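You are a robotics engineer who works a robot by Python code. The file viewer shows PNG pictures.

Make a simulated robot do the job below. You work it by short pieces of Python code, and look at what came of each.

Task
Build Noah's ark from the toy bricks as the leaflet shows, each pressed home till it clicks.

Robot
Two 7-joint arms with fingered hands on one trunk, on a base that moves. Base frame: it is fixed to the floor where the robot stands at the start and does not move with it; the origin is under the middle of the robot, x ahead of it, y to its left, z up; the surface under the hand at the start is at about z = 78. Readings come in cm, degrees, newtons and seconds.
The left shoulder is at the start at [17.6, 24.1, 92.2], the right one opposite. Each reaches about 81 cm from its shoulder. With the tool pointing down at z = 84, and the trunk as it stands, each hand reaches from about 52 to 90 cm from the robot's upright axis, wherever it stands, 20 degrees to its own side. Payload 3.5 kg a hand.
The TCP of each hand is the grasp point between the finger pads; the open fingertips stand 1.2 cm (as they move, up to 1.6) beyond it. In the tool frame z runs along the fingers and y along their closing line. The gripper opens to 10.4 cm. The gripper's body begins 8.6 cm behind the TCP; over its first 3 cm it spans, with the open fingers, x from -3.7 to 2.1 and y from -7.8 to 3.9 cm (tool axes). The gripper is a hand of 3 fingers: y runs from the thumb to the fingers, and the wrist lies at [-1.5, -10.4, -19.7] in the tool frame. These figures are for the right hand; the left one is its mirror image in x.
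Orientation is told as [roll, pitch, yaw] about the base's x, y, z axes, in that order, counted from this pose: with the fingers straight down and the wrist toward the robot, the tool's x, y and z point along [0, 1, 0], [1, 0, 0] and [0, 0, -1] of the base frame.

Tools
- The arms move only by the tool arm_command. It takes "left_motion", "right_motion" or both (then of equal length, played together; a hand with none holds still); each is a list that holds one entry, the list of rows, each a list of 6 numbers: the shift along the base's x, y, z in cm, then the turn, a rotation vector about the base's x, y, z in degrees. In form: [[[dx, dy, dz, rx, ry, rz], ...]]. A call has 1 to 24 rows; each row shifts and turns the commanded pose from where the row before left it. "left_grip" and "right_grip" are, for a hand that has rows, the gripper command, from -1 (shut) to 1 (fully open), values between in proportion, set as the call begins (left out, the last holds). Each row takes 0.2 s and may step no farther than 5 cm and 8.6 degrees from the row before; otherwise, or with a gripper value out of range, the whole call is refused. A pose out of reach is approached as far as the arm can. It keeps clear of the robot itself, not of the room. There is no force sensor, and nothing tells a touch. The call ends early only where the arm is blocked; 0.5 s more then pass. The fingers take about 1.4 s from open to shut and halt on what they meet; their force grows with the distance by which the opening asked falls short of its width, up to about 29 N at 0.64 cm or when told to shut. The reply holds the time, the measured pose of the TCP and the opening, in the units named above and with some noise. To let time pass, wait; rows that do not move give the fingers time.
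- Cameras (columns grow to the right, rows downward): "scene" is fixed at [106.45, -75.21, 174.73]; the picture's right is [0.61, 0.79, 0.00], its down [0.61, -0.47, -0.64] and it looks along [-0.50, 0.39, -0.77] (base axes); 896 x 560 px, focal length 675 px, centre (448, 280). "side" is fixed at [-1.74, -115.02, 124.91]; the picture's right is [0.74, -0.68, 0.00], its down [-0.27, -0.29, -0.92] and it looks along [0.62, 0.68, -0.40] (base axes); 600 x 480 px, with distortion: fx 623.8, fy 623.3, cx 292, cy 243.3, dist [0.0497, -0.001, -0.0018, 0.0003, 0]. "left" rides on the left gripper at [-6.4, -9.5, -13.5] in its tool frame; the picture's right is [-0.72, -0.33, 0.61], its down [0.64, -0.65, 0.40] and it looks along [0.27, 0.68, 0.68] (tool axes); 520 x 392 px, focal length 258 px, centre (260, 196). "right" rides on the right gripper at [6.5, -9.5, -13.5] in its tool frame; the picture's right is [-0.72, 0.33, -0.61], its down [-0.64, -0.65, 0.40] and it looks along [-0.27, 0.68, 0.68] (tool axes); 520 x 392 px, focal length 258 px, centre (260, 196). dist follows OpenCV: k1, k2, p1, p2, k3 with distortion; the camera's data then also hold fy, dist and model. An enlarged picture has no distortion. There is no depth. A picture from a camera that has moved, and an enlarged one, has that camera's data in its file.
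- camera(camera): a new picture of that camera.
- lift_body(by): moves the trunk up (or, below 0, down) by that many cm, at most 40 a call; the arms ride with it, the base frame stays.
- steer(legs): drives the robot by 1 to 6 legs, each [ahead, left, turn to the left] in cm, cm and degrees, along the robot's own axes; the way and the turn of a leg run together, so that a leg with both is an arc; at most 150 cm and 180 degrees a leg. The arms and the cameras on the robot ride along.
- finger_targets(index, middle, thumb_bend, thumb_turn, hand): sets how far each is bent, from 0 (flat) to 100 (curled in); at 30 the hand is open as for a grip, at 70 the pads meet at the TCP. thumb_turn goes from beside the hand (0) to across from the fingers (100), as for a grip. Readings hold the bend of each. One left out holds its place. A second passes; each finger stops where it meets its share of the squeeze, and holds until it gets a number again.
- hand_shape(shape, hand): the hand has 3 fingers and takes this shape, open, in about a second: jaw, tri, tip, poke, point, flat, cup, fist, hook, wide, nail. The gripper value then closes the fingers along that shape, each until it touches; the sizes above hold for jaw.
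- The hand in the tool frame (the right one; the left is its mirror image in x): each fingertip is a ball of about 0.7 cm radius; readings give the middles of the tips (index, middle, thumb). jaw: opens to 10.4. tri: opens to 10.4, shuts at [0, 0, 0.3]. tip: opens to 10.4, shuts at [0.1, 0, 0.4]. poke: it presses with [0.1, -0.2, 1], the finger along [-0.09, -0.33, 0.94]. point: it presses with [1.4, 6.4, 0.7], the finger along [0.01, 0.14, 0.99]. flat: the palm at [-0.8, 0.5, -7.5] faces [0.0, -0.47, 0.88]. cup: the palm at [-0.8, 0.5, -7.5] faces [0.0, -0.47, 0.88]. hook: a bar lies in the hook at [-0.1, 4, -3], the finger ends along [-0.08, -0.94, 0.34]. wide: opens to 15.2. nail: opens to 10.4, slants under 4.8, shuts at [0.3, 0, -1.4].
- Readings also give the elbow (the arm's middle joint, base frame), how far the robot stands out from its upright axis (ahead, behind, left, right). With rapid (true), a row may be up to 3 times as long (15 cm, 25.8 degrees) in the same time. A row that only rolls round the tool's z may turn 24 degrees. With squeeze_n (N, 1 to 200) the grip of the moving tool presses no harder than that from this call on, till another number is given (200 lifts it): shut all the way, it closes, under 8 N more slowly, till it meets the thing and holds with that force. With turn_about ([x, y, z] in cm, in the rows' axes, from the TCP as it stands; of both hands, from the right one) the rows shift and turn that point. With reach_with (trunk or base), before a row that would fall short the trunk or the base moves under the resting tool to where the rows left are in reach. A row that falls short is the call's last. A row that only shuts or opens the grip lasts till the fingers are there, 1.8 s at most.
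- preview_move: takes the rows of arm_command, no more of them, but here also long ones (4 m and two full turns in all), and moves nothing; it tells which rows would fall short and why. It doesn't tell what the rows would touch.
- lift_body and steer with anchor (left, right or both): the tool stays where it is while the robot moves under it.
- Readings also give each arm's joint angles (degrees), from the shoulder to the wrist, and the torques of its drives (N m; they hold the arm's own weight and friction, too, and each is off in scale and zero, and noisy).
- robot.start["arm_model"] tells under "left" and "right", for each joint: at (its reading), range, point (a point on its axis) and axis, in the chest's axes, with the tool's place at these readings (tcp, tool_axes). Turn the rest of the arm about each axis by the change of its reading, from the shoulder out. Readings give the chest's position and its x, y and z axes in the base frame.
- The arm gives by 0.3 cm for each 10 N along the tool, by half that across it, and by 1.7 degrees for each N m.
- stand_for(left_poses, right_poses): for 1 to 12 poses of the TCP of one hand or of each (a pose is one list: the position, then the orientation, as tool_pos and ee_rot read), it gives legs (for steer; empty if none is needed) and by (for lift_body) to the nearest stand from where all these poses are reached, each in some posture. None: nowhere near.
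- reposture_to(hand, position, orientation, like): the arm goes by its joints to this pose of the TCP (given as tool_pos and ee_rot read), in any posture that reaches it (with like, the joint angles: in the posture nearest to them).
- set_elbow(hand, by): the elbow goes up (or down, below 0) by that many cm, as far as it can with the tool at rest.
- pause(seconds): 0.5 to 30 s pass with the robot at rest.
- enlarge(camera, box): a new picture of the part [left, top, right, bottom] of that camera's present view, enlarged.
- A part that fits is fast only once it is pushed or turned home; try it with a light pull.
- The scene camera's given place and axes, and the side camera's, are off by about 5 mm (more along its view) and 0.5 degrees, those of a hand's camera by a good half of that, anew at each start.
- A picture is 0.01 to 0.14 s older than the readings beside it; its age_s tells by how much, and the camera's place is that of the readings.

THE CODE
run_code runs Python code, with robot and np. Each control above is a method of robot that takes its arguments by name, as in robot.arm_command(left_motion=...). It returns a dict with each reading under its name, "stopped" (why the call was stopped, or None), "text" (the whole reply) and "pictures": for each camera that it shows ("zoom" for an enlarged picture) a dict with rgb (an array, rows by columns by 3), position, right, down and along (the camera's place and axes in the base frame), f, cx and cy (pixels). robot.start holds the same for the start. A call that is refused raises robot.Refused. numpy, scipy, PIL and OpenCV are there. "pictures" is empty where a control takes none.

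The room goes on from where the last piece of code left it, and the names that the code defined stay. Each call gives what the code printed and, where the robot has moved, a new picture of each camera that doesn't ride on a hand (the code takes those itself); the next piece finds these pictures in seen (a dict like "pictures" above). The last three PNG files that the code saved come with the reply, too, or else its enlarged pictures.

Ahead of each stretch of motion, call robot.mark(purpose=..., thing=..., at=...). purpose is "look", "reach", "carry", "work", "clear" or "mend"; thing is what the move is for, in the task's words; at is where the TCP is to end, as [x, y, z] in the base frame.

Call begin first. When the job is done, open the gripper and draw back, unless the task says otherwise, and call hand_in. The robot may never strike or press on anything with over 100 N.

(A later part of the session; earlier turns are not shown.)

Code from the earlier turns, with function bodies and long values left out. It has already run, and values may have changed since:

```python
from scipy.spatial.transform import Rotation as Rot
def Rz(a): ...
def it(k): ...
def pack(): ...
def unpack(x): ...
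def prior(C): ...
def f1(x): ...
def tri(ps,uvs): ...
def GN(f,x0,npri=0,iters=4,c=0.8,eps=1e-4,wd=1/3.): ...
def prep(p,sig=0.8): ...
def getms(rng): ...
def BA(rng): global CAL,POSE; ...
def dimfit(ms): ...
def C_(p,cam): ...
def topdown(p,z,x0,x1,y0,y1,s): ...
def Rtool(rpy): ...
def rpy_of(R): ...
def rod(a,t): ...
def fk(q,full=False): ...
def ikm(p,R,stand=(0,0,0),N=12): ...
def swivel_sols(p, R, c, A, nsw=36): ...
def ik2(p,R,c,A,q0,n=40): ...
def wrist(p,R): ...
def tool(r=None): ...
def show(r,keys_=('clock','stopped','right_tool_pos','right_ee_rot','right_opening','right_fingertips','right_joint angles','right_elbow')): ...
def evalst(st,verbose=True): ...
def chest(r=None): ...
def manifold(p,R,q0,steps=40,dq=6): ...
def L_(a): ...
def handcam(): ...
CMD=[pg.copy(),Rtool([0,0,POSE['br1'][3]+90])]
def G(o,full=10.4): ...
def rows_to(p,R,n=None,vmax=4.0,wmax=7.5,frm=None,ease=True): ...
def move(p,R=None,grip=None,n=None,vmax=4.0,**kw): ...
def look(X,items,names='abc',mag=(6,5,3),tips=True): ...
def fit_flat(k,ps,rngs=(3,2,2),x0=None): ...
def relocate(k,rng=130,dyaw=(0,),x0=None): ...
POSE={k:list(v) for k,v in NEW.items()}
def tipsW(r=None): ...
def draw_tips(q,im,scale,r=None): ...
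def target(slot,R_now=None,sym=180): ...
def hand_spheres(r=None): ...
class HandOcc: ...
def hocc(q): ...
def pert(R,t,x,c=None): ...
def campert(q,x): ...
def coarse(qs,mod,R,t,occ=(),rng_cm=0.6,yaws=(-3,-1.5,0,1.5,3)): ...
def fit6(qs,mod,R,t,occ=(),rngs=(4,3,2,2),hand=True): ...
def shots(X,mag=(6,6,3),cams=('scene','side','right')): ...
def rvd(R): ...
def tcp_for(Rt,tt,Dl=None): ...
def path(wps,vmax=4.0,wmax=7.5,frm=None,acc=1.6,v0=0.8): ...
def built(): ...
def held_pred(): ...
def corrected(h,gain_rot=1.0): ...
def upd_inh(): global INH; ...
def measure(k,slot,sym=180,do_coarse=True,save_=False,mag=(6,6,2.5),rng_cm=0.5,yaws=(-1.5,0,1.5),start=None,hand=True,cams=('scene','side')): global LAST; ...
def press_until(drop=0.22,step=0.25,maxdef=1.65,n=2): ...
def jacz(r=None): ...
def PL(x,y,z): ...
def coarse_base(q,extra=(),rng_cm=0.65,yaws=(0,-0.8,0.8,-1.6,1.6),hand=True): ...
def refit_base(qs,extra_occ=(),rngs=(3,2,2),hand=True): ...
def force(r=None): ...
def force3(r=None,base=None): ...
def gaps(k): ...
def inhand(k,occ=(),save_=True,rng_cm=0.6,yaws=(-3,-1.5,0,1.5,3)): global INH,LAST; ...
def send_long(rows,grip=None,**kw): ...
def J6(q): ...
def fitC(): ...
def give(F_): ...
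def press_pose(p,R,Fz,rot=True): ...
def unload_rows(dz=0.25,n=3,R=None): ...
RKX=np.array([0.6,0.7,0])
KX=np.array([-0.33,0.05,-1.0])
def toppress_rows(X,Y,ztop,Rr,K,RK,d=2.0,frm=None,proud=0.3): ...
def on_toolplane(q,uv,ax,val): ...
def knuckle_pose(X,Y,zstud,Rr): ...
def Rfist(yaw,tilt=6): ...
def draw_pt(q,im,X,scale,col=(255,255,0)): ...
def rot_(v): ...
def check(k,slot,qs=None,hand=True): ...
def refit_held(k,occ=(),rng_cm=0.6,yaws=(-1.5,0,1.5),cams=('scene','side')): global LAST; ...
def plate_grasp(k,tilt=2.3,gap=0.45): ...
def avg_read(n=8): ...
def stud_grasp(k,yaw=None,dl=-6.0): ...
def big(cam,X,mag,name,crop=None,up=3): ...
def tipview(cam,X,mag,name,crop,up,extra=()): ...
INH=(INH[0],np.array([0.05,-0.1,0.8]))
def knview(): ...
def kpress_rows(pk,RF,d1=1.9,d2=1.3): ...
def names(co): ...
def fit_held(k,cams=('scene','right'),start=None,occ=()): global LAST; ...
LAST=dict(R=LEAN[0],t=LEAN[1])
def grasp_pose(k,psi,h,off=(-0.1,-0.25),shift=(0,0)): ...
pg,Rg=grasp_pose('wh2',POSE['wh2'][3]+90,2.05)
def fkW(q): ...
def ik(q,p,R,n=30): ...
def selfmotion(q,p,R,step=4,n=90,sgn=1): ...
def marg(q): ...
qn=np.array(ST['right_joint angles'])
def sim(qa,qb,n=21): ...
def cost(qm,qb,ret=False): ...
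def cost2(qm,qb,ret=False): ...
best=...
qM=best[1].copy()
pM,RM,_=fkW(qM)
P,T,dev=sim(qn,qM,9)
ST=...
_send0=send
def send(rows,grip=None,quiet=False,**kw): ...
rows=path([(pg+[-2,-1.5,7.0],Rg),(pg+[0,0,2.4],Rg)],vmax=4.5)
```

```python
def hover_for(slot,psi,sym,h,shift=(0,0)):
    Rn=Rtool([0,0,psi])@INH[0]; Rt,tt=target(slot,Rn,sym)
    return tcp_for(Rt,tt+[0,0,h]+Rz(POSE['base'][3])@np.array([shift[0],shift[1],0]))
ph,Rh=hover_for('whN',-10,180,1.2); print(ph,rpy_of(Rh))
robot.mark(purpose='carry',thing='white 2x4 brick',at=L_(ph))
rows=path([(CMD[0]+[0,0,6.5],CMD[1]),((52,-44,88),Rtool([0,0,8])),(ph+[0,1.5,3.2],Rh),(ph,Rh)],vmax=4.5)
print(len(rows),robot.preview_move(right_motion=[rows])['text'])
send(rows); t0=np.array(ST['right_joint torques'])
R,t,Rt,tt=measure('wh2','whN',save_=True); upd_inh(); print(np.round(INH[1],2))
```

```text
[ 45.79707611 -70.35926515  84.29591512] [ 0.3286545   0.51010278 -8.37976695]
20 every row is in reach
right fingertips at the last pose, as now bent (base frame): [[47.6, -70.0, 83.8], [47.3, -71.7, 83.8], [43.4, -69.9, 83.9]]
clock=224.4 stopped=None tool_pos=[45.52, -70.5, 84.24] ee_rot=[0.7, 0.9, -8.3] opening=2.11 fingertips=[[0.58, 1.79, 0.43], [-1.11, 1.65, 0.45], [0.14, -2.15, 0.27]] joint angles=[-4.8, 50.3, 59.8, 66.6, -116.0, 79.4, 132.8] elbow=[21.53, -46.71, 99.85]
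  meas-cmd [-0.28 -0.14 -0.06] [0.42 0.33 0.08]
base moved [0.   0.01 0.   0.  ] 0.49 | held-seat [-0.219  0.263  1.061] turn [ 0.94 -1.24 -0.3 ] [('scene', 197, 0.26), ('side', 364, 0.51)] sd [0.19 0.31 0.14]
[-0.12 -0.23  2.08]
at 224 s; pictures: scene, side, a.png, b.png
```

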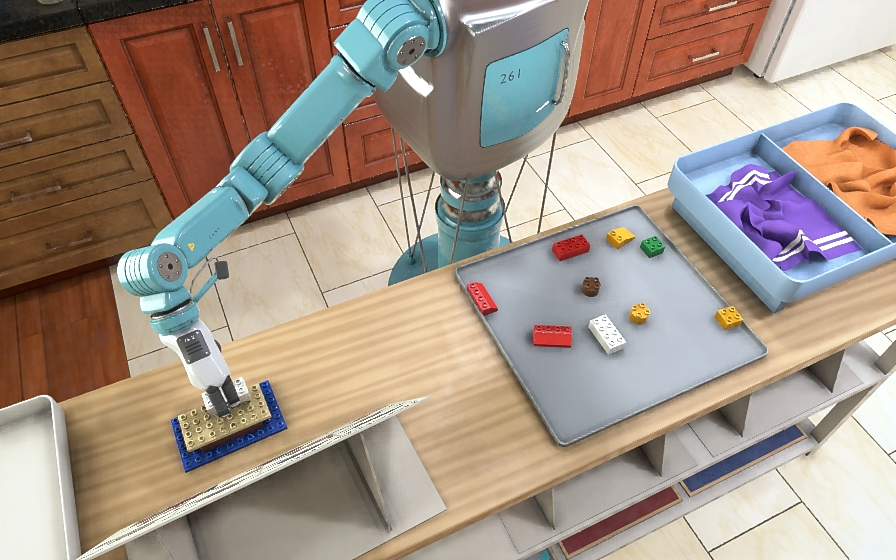

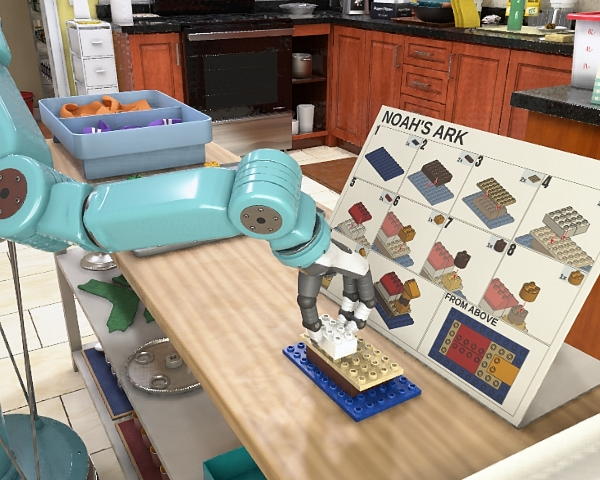

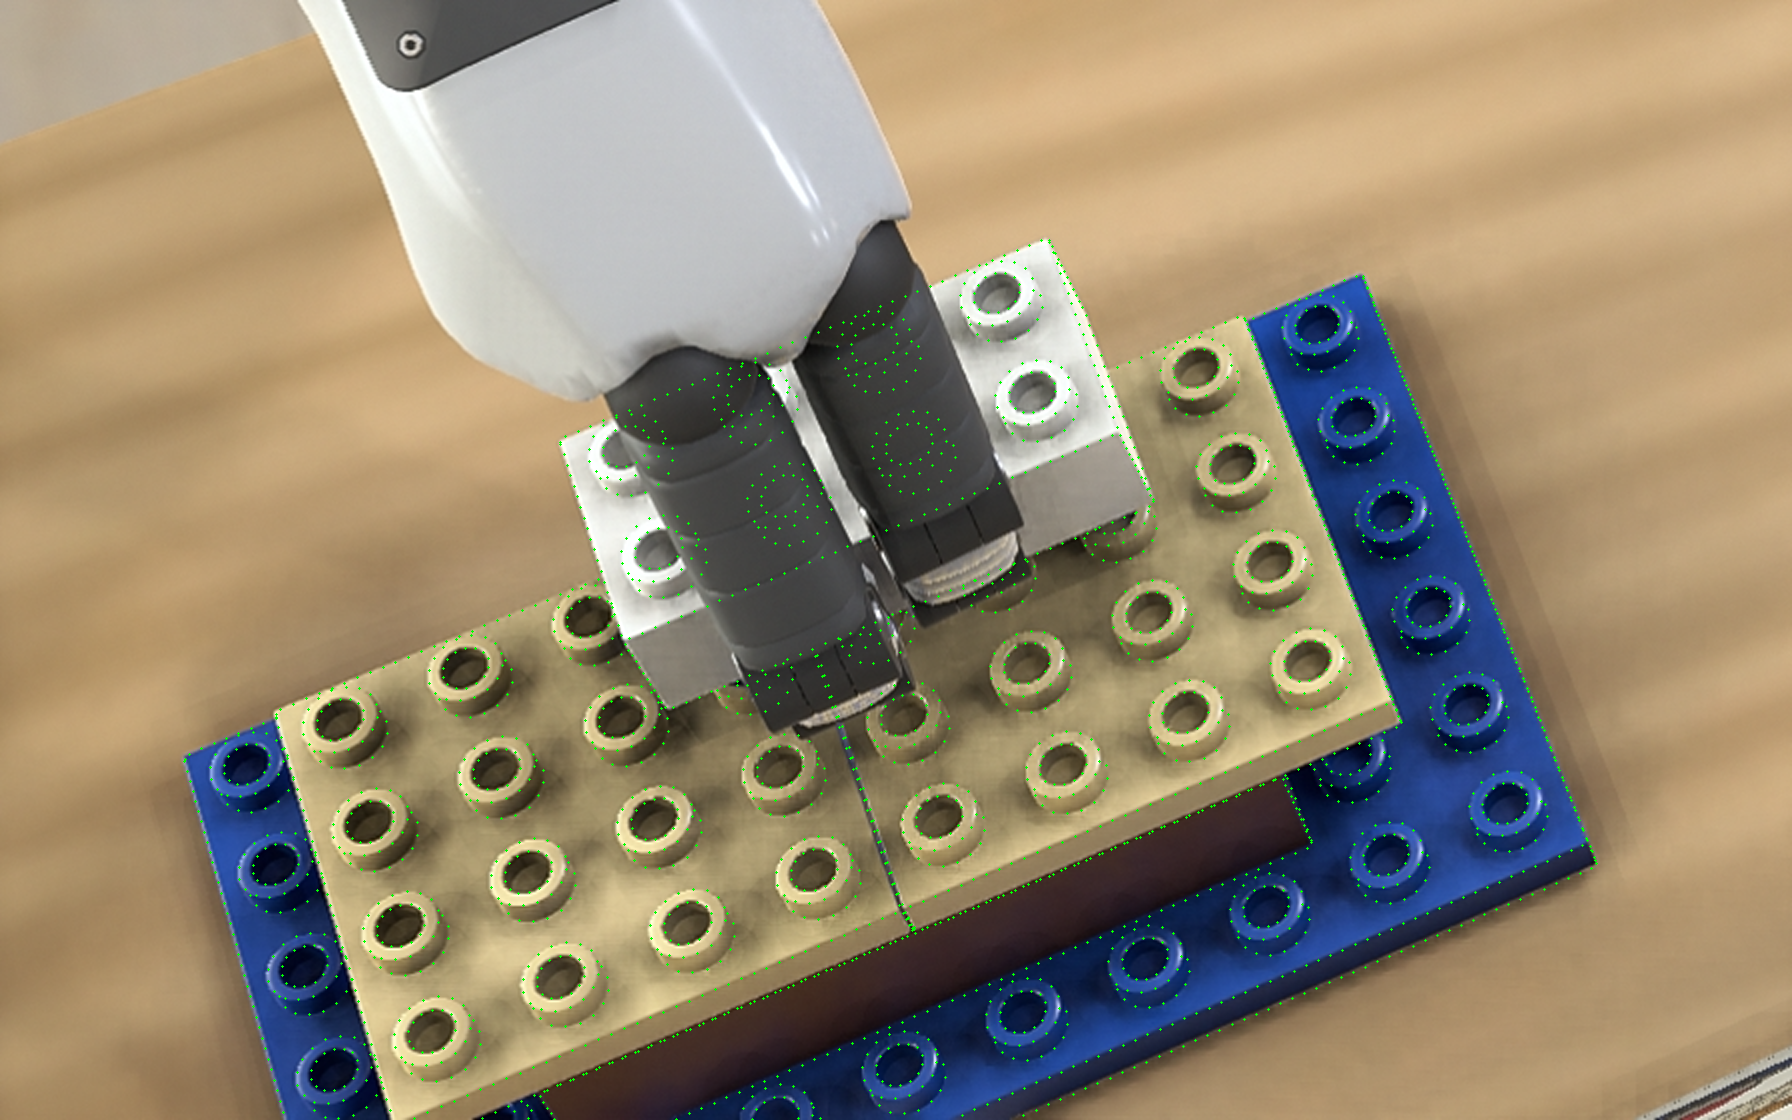

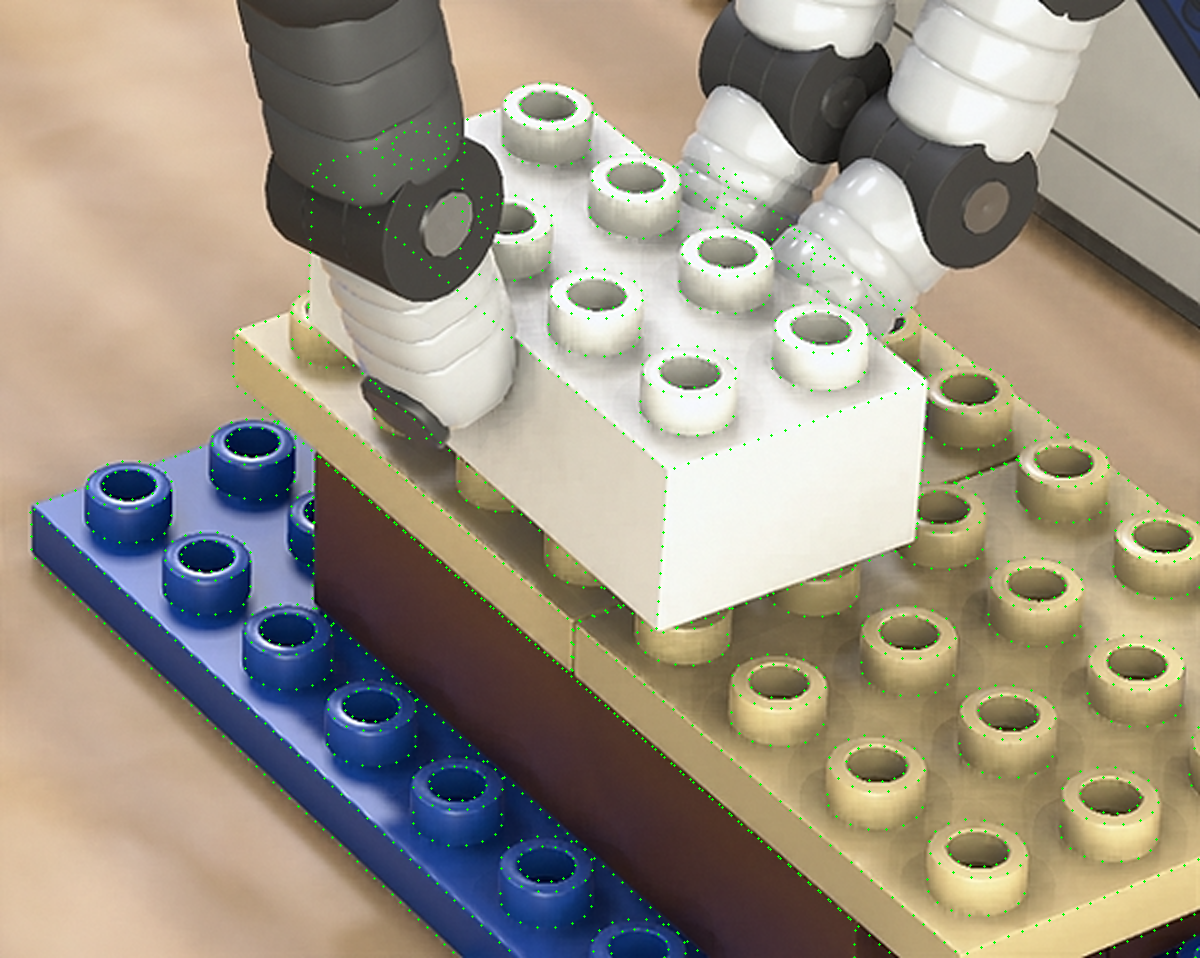

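```python
p_,R_=corrected(0.62); e=tool()[0]-CMD[0]
p_=p_+0.5*e
send(rows_to(p_,R_,n=3)); t0=np.array(ST['right_joint torques'])
R,t,Rt,tt=measure('wh2','whN'); upd_inh(); print(np.round(INH[1],2))
```

```text
clock=225.3 stopped=None tool_pos=[45.78, -70.25, 83.76] ee_rot=[-0.9, -0.3, -8.3] opening=2.05 fingertips=[[0.58, 1.79, 0.43], [-1.11, 1.65, 0.45], [0.02, -2.15, 0.3]] joint angles=[-5.6, 48.3, 60.2, 69.6, -116.9, 77.7, 132.8] elbow=[20.94, -46.19, 98.81]
  meas-cmd [-0.15 -0.04 -0.07] [ 0.06  0.07 -0.22]
base moved [-0.    0.    0.   -0.01] 0.5 | held-seat [-0.078  0.132  0.645] turn [0.23 0.56 0.31] [('scene', 196, 0.5), ('side', 367, 0.51)] sd [0.19 0.31 0.15]
[-0.21 -0.36  2.02]
at 225 s; pictures: scene, side, 706_zoom.png, 707_zoom.png
```

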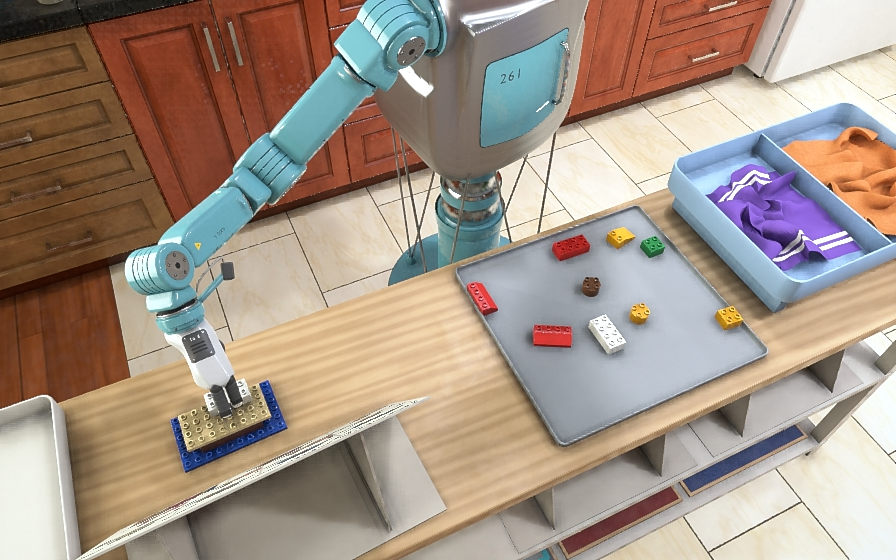

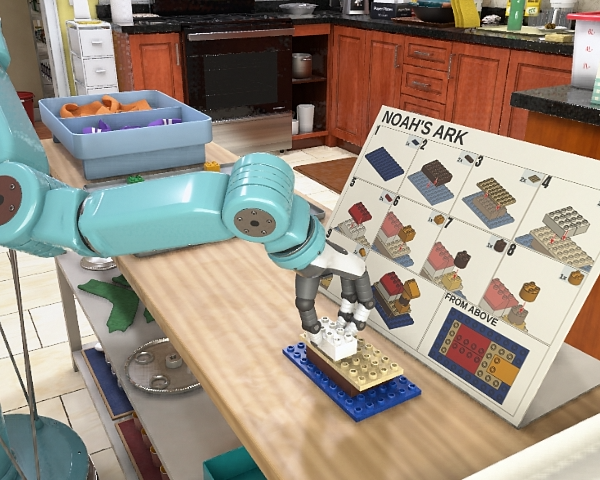

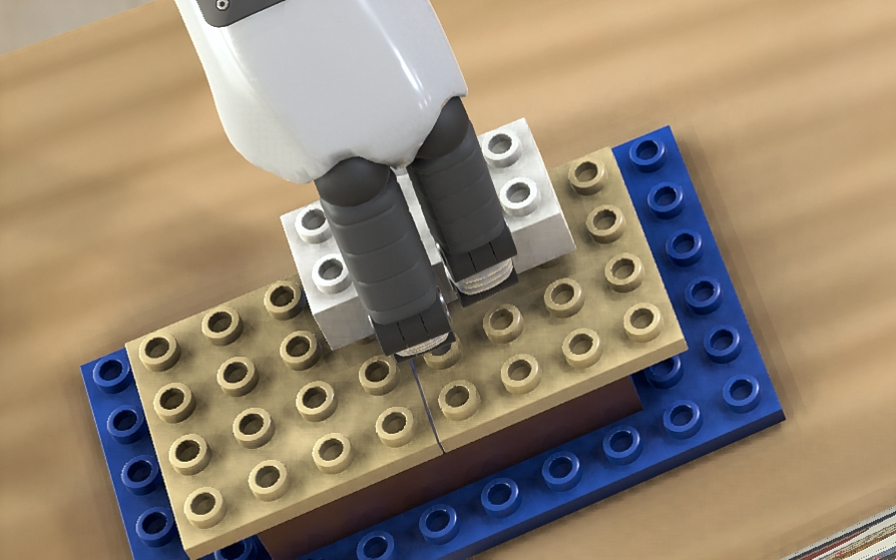

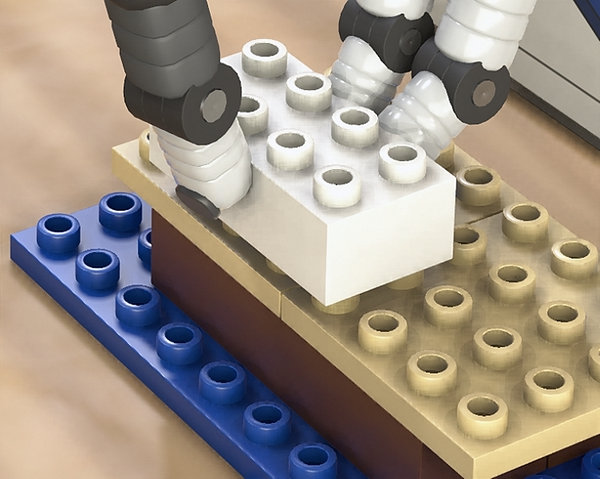

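```python
p_,R_=corrected(0.55,0.6); p2,R2=corrected(0.35,0.6)
rows=rows_to(p_,R_,n=2,ease=False)+rows_to(p2+0.3*np.array(KX),R2,n=2,frm=(p_,R_),ease=False)
send(rows); print(force3())
R,t,Rt,tt=measure('wh2','whN',save_=True); upd_inh(); print(np.round(INH[1],2))
```

```text
clock=226.3 stopped=None tool_pos=[46.0, -70.18, 83.41] ee_rot=[-0.5, -0.6, -8.2] opening=2.06 fingertips=[[0.58, 1.79, 0.43], [-1.11, 1.65, 0.45], [0.02, -2.15, 0.3]] joint angles=[-5.1, 48.3, 59.7, 68.6, -116.6, 77.2, 132.4] elbow=[21.38, -46.07, 98.75]
  meas-cmd [ 0.03 -0.03  0.17] [ 0.11 -0.09  0.07]
(array([-2.8,  1.4,  6.9]), array([ 0.82,  0.56, -0.21, -0.54, -0.01,  0.1 , -0.05]))
base moved [-0.   -0.    0.    0.01] 0.5 | held-seat [ 0.044 -0.076  0.424] turn [0.57 0.07 0.26] [('scene', 192, 0.48), ('side', 358, 0.51)] sd [0.19 0.31 0.15]
[-0.21 -0.36  1.88]
at 226 s; pictures: scene, side, a.png, b.png
```

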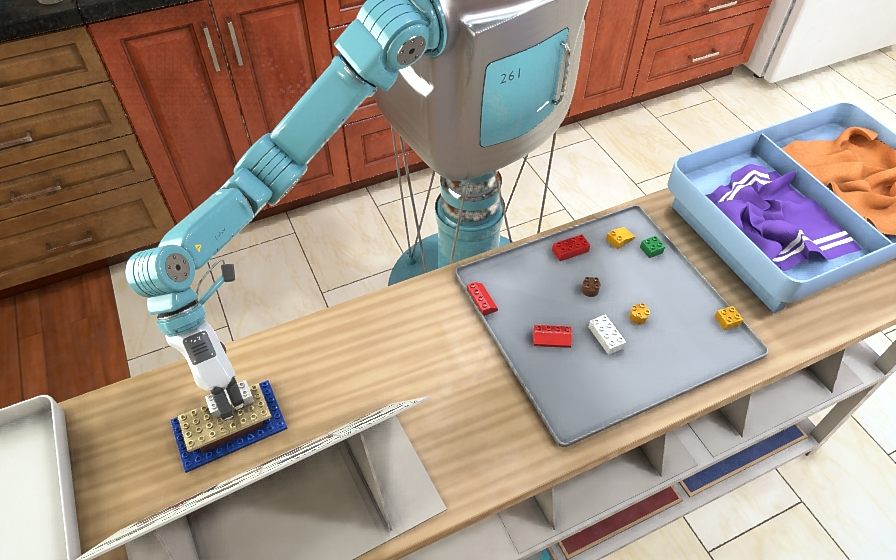

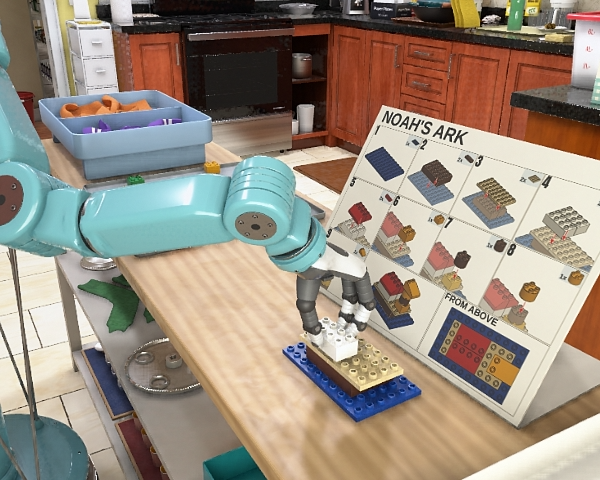

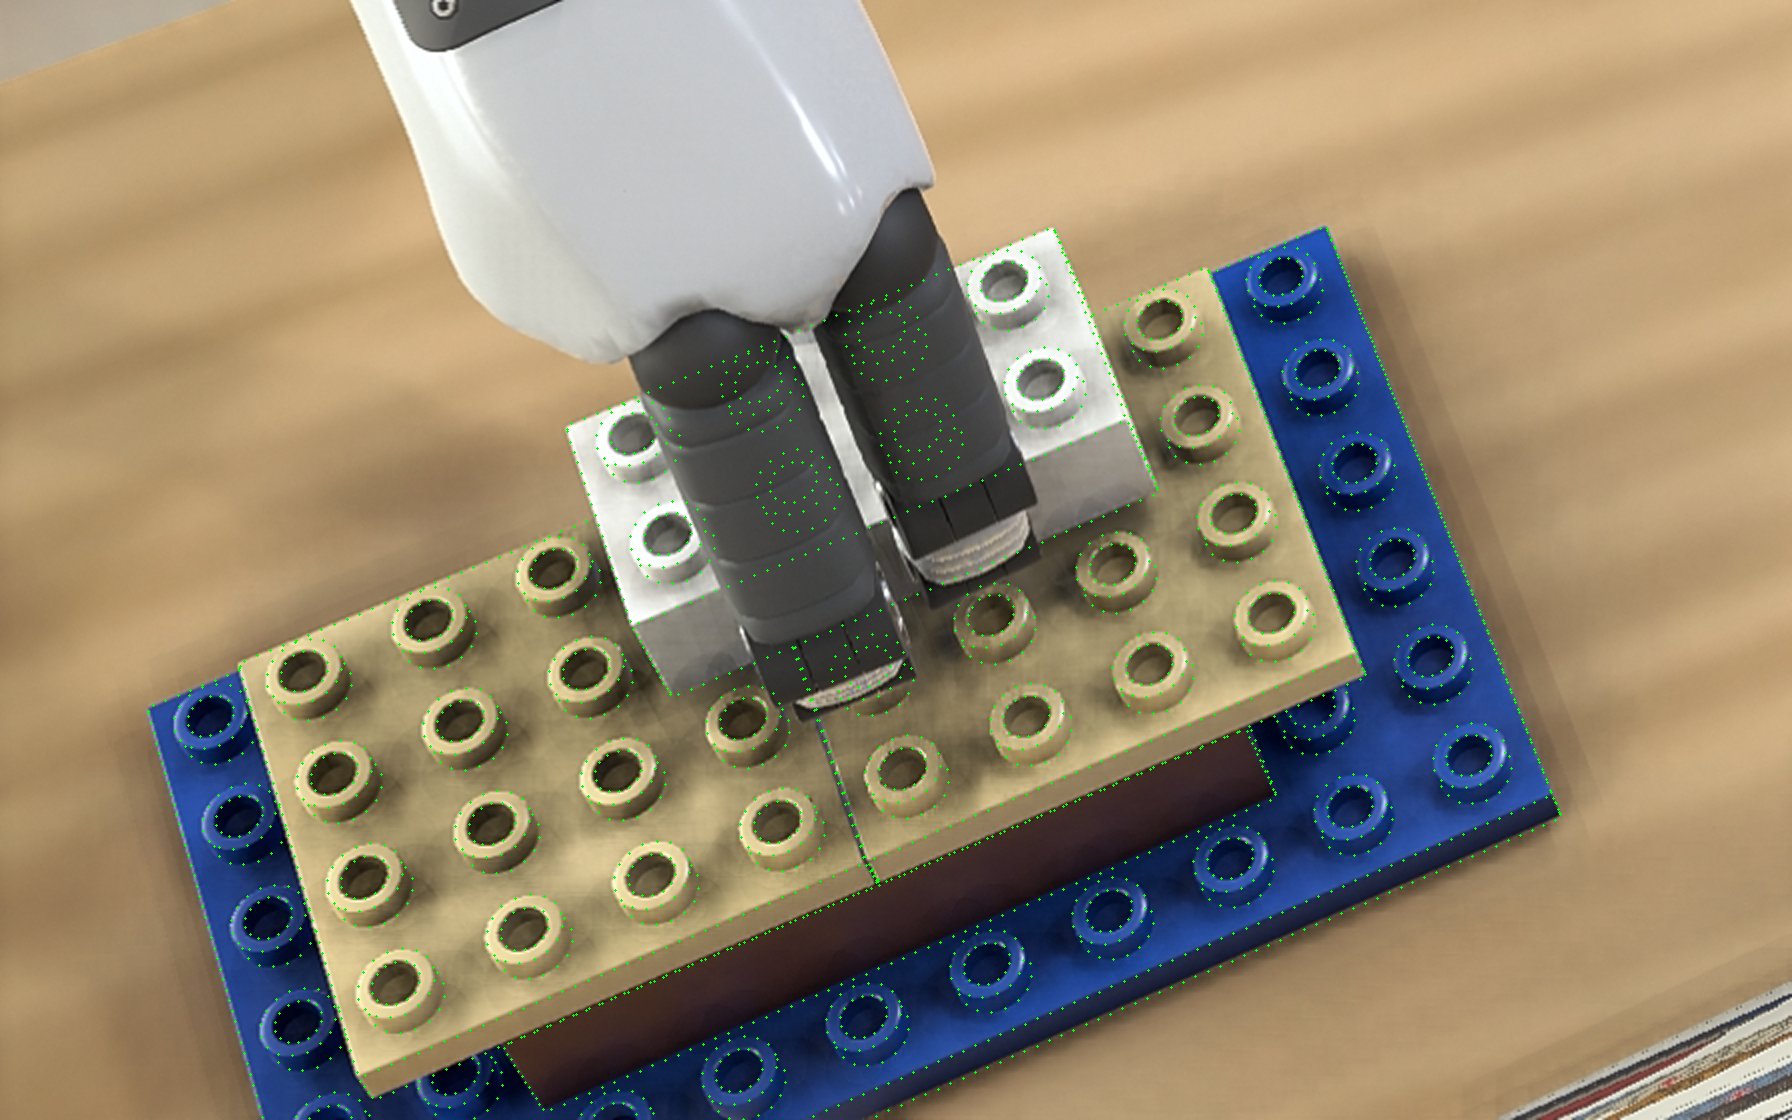

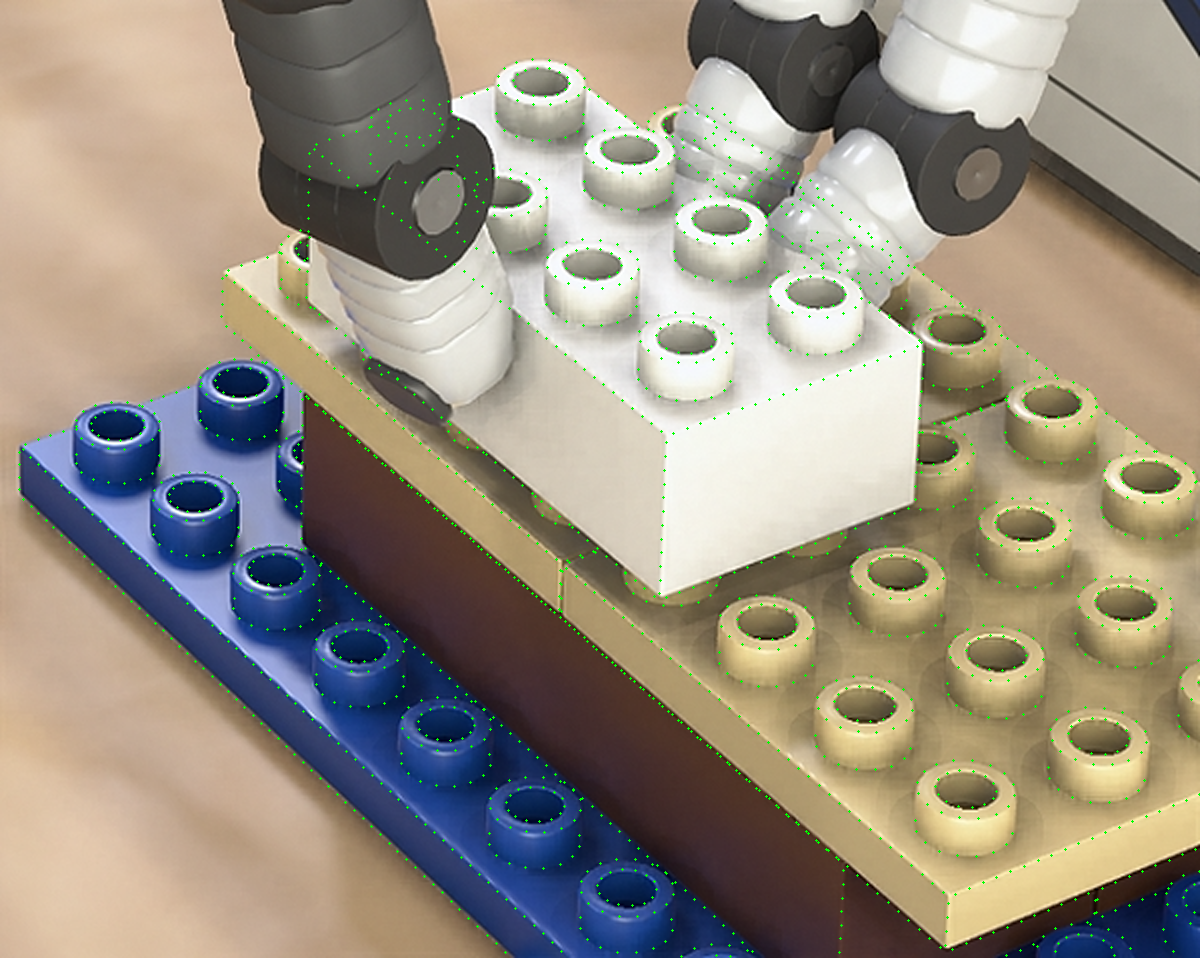

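```python
def nudge(mag,dz=0.0):
    d=LAST['tt']-LAST['t']; d[2]=0; d=d/np.linalg.norm(d)*mag
    send(rows_to(CMD[0]+d+[0,0,dz],CMD[1],n=2,ease=False)); print(force3()[0])
robot.mark(purpose='work',thing='white 2x4 brick',at=L_(CMD[0]-[0,0,0.4]))
nudge(0.28,0.03)
R,t,Rt,tt=measure('wh2','whN',save_=True); upd_inh(); print(np.round(INH[1],2))
```

```text
clock=227.2 stopped=None tool_pos=[45.71, -70.11, 83.41] ee_rot=[-0.5, -0.7, -8.2] opening=2.06 fingertips=[[0.58, 1.79, 0.43], [-1.11, 1.65, 0.45], [0.02, -2.15, 0.3]] joint angles=[-5.5, 48.1, 60.3, 68.7, -116.3, 77.4, 132.1] elbow=[20.91, -45.96, 98.67]
  meas-cmd [0.   0.14 0.14] [ 0.1  -0.18  0.07]
[1.3 0.2 3.2]
base moved [-0.1  -0.02  0.    0.32] 0.47 | held-seat [-0.005  0.021  0.354] turn [ 0.06 -0.03 -0.07] [('scene', 192, 0.48), ('side', 372, 0.5)] sd [0.19 0.31 0.15]
[-0.33 -0.27  1.96]
at 227 s; pictures: scene, side, a.png, b.png
```

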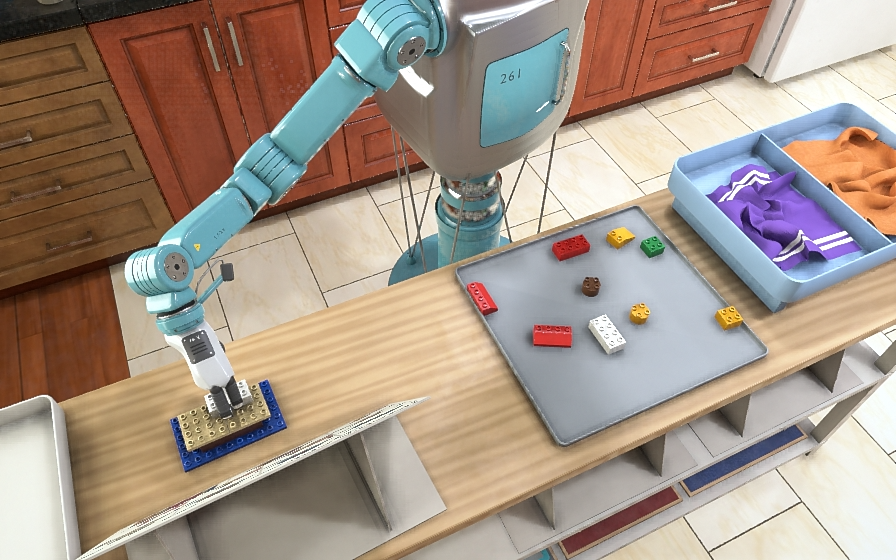

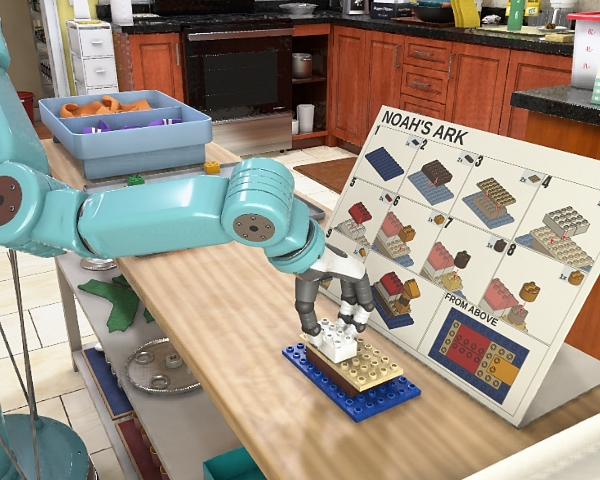

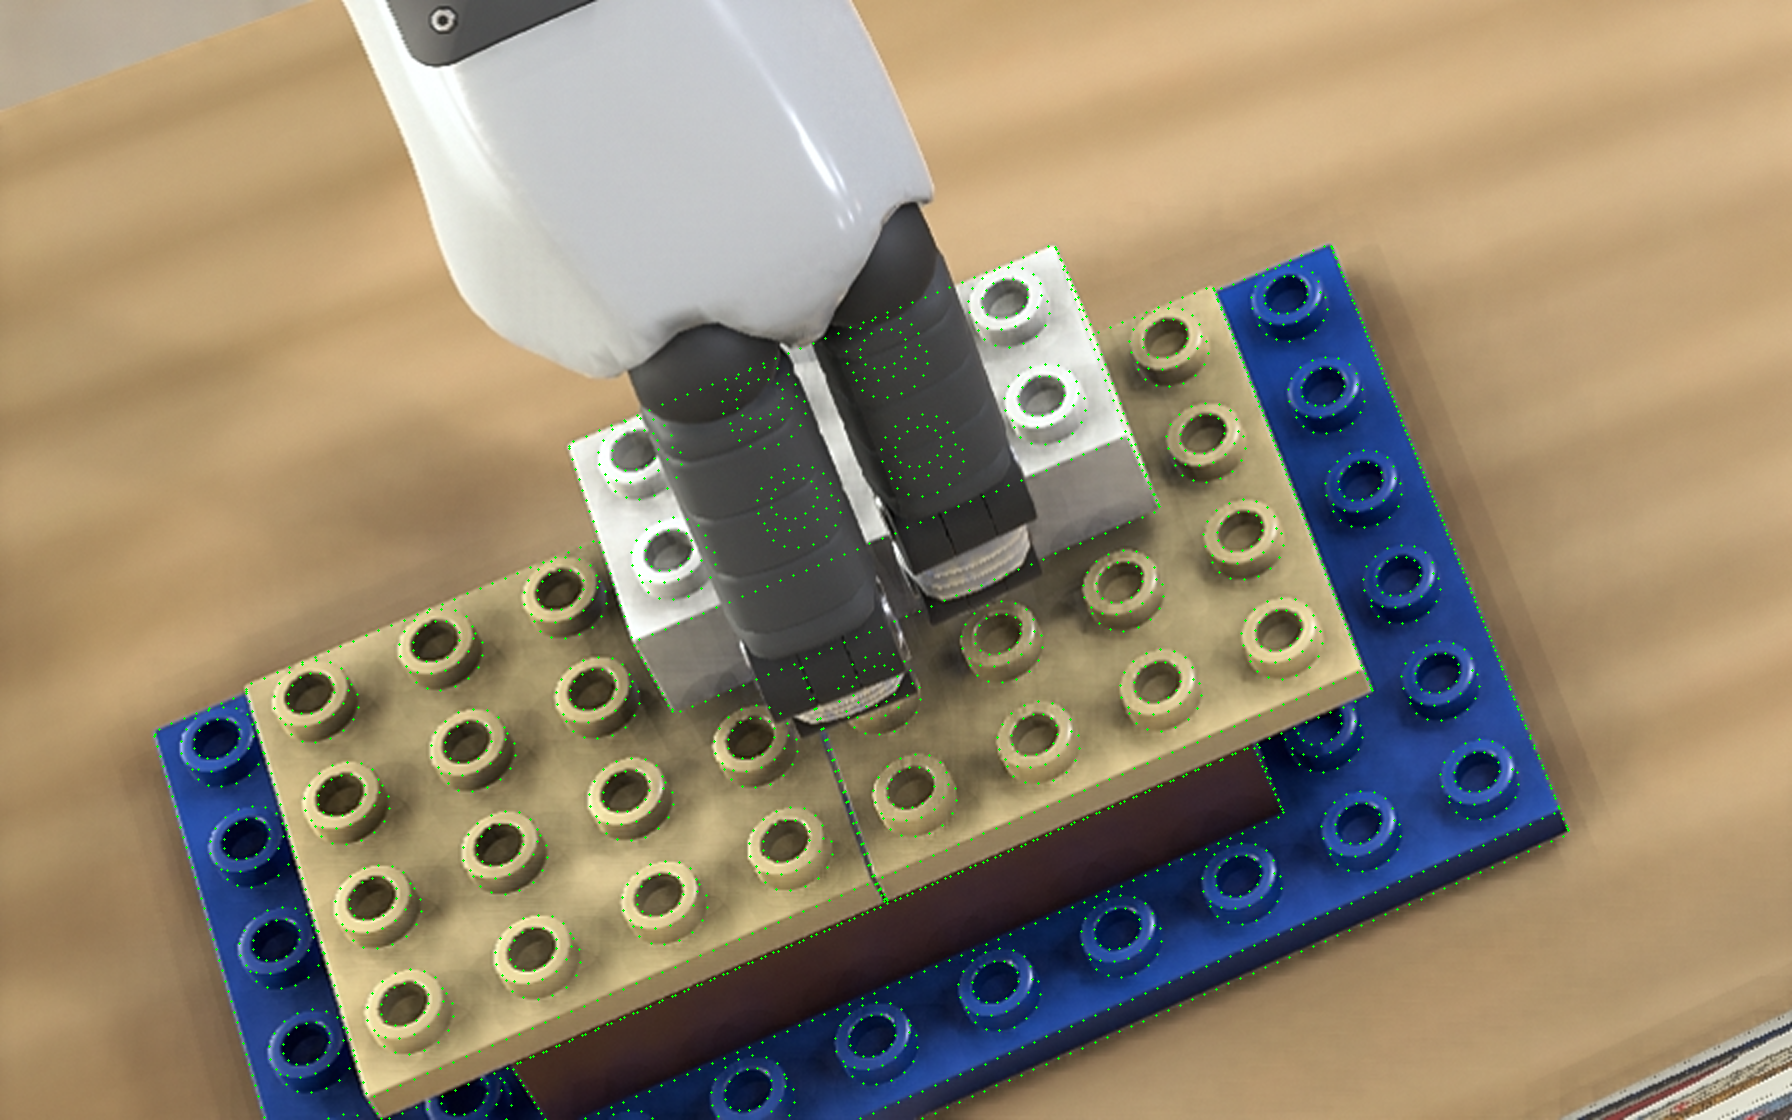

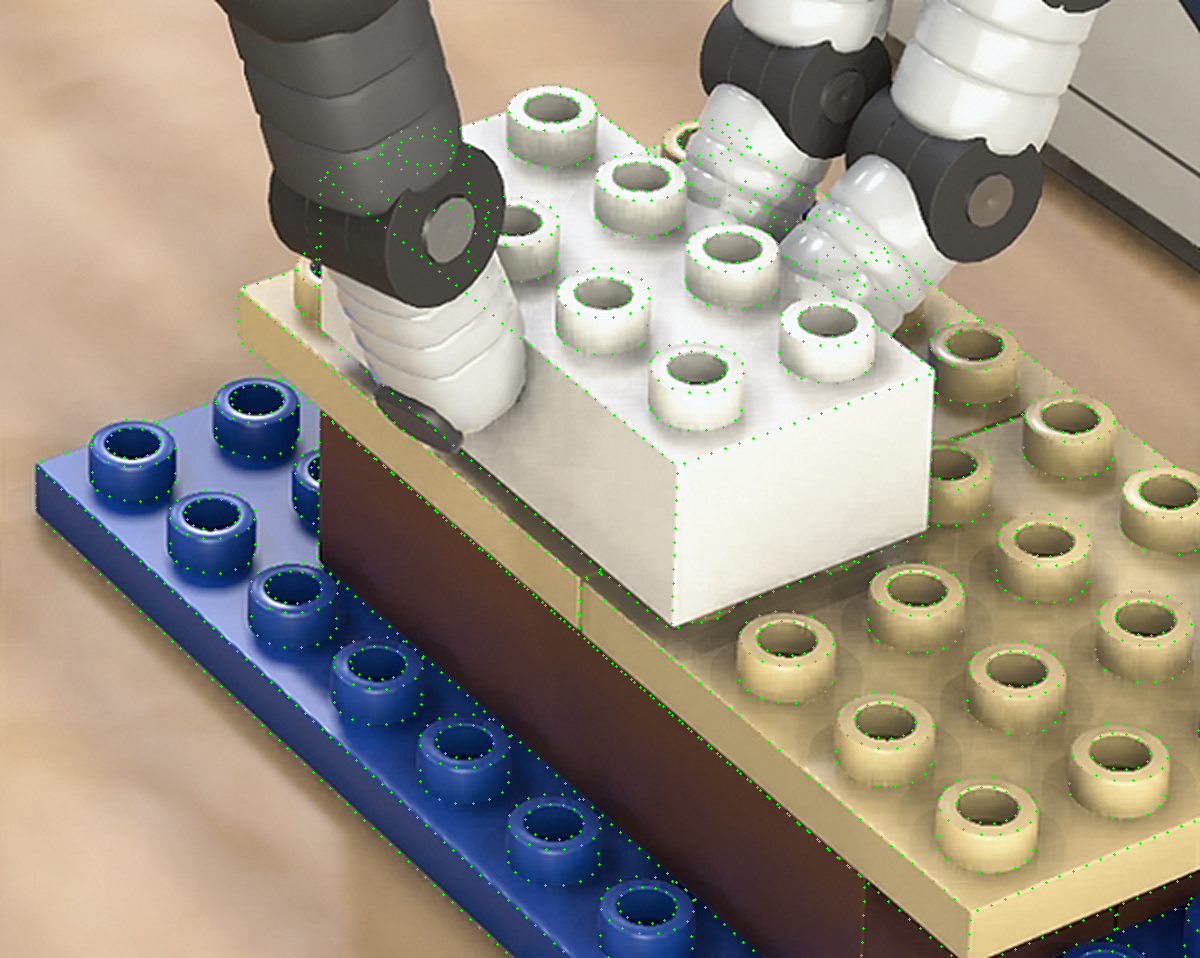

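```python
print(give([0,0,30]))
def press(d,K=KX,RK=(0,0,0),n=None,vert=0.0):
    n=n or max(2,int(np.ceil(abs(d)/0.4)))
    Rn=Rot.from_rotvec(np.radians(np.array(RK)*d)).as_matrix()@CMD[1]
    send(rows_to(CMD[0]+d*np.array(K)-[0,0,vert],Rn,n=n,ease=False)); print('F',force3()[0])
PRE=(CMD[0].copy(),CMD[1].copy())
press(1.9,KX,RKX,vert=0.4)
R,t,Rt,tt=measure('wh2','whN',save_=True,start=(LAST['Rt'],LAST['tt']+[0,0,0.15])); upd_inh(); print(np.round(INH[1],2))
```

```text
(array([ 0.52061977, -0.68075167,  1.70488445]), array([-1.57651432, -1.27137523,  0.20170346]))
clock=228.6 stopped=None tool_pos=[45.76, -70.24, 82.78] ee_rot=[-0.1, -0.6, -8.2] opening=2.17 fingertips=[[0.58, 1.79, 0.43], [-1.11, 1.82, 0.41], [-0.01, -2.15, 0.19]] joint angles=[-4.9, 48.6, 59.3, 66.1, -115.6, 76.4, 130.6] elbow=[21.29, -46.02, 98.55]
  meas-cmd [ 0.68 -0.09  1.81] [-0.63 -1.47  0.07]
F [ 3.8  1.9 30. ]
base moved [-0.02 -0.01  0.    0.02] 0.5 | held-seat [-0.006  0.021  0.009] turn [ 0.15  0.1  -0.12] [('scene', 186, 0.27), ('side', 355, 0.5)] sd [0.19 0.31 0.14]
[-0.23 -0.35  1.67]
at 229 s; pictures: scene, side, a.png, b.png
```

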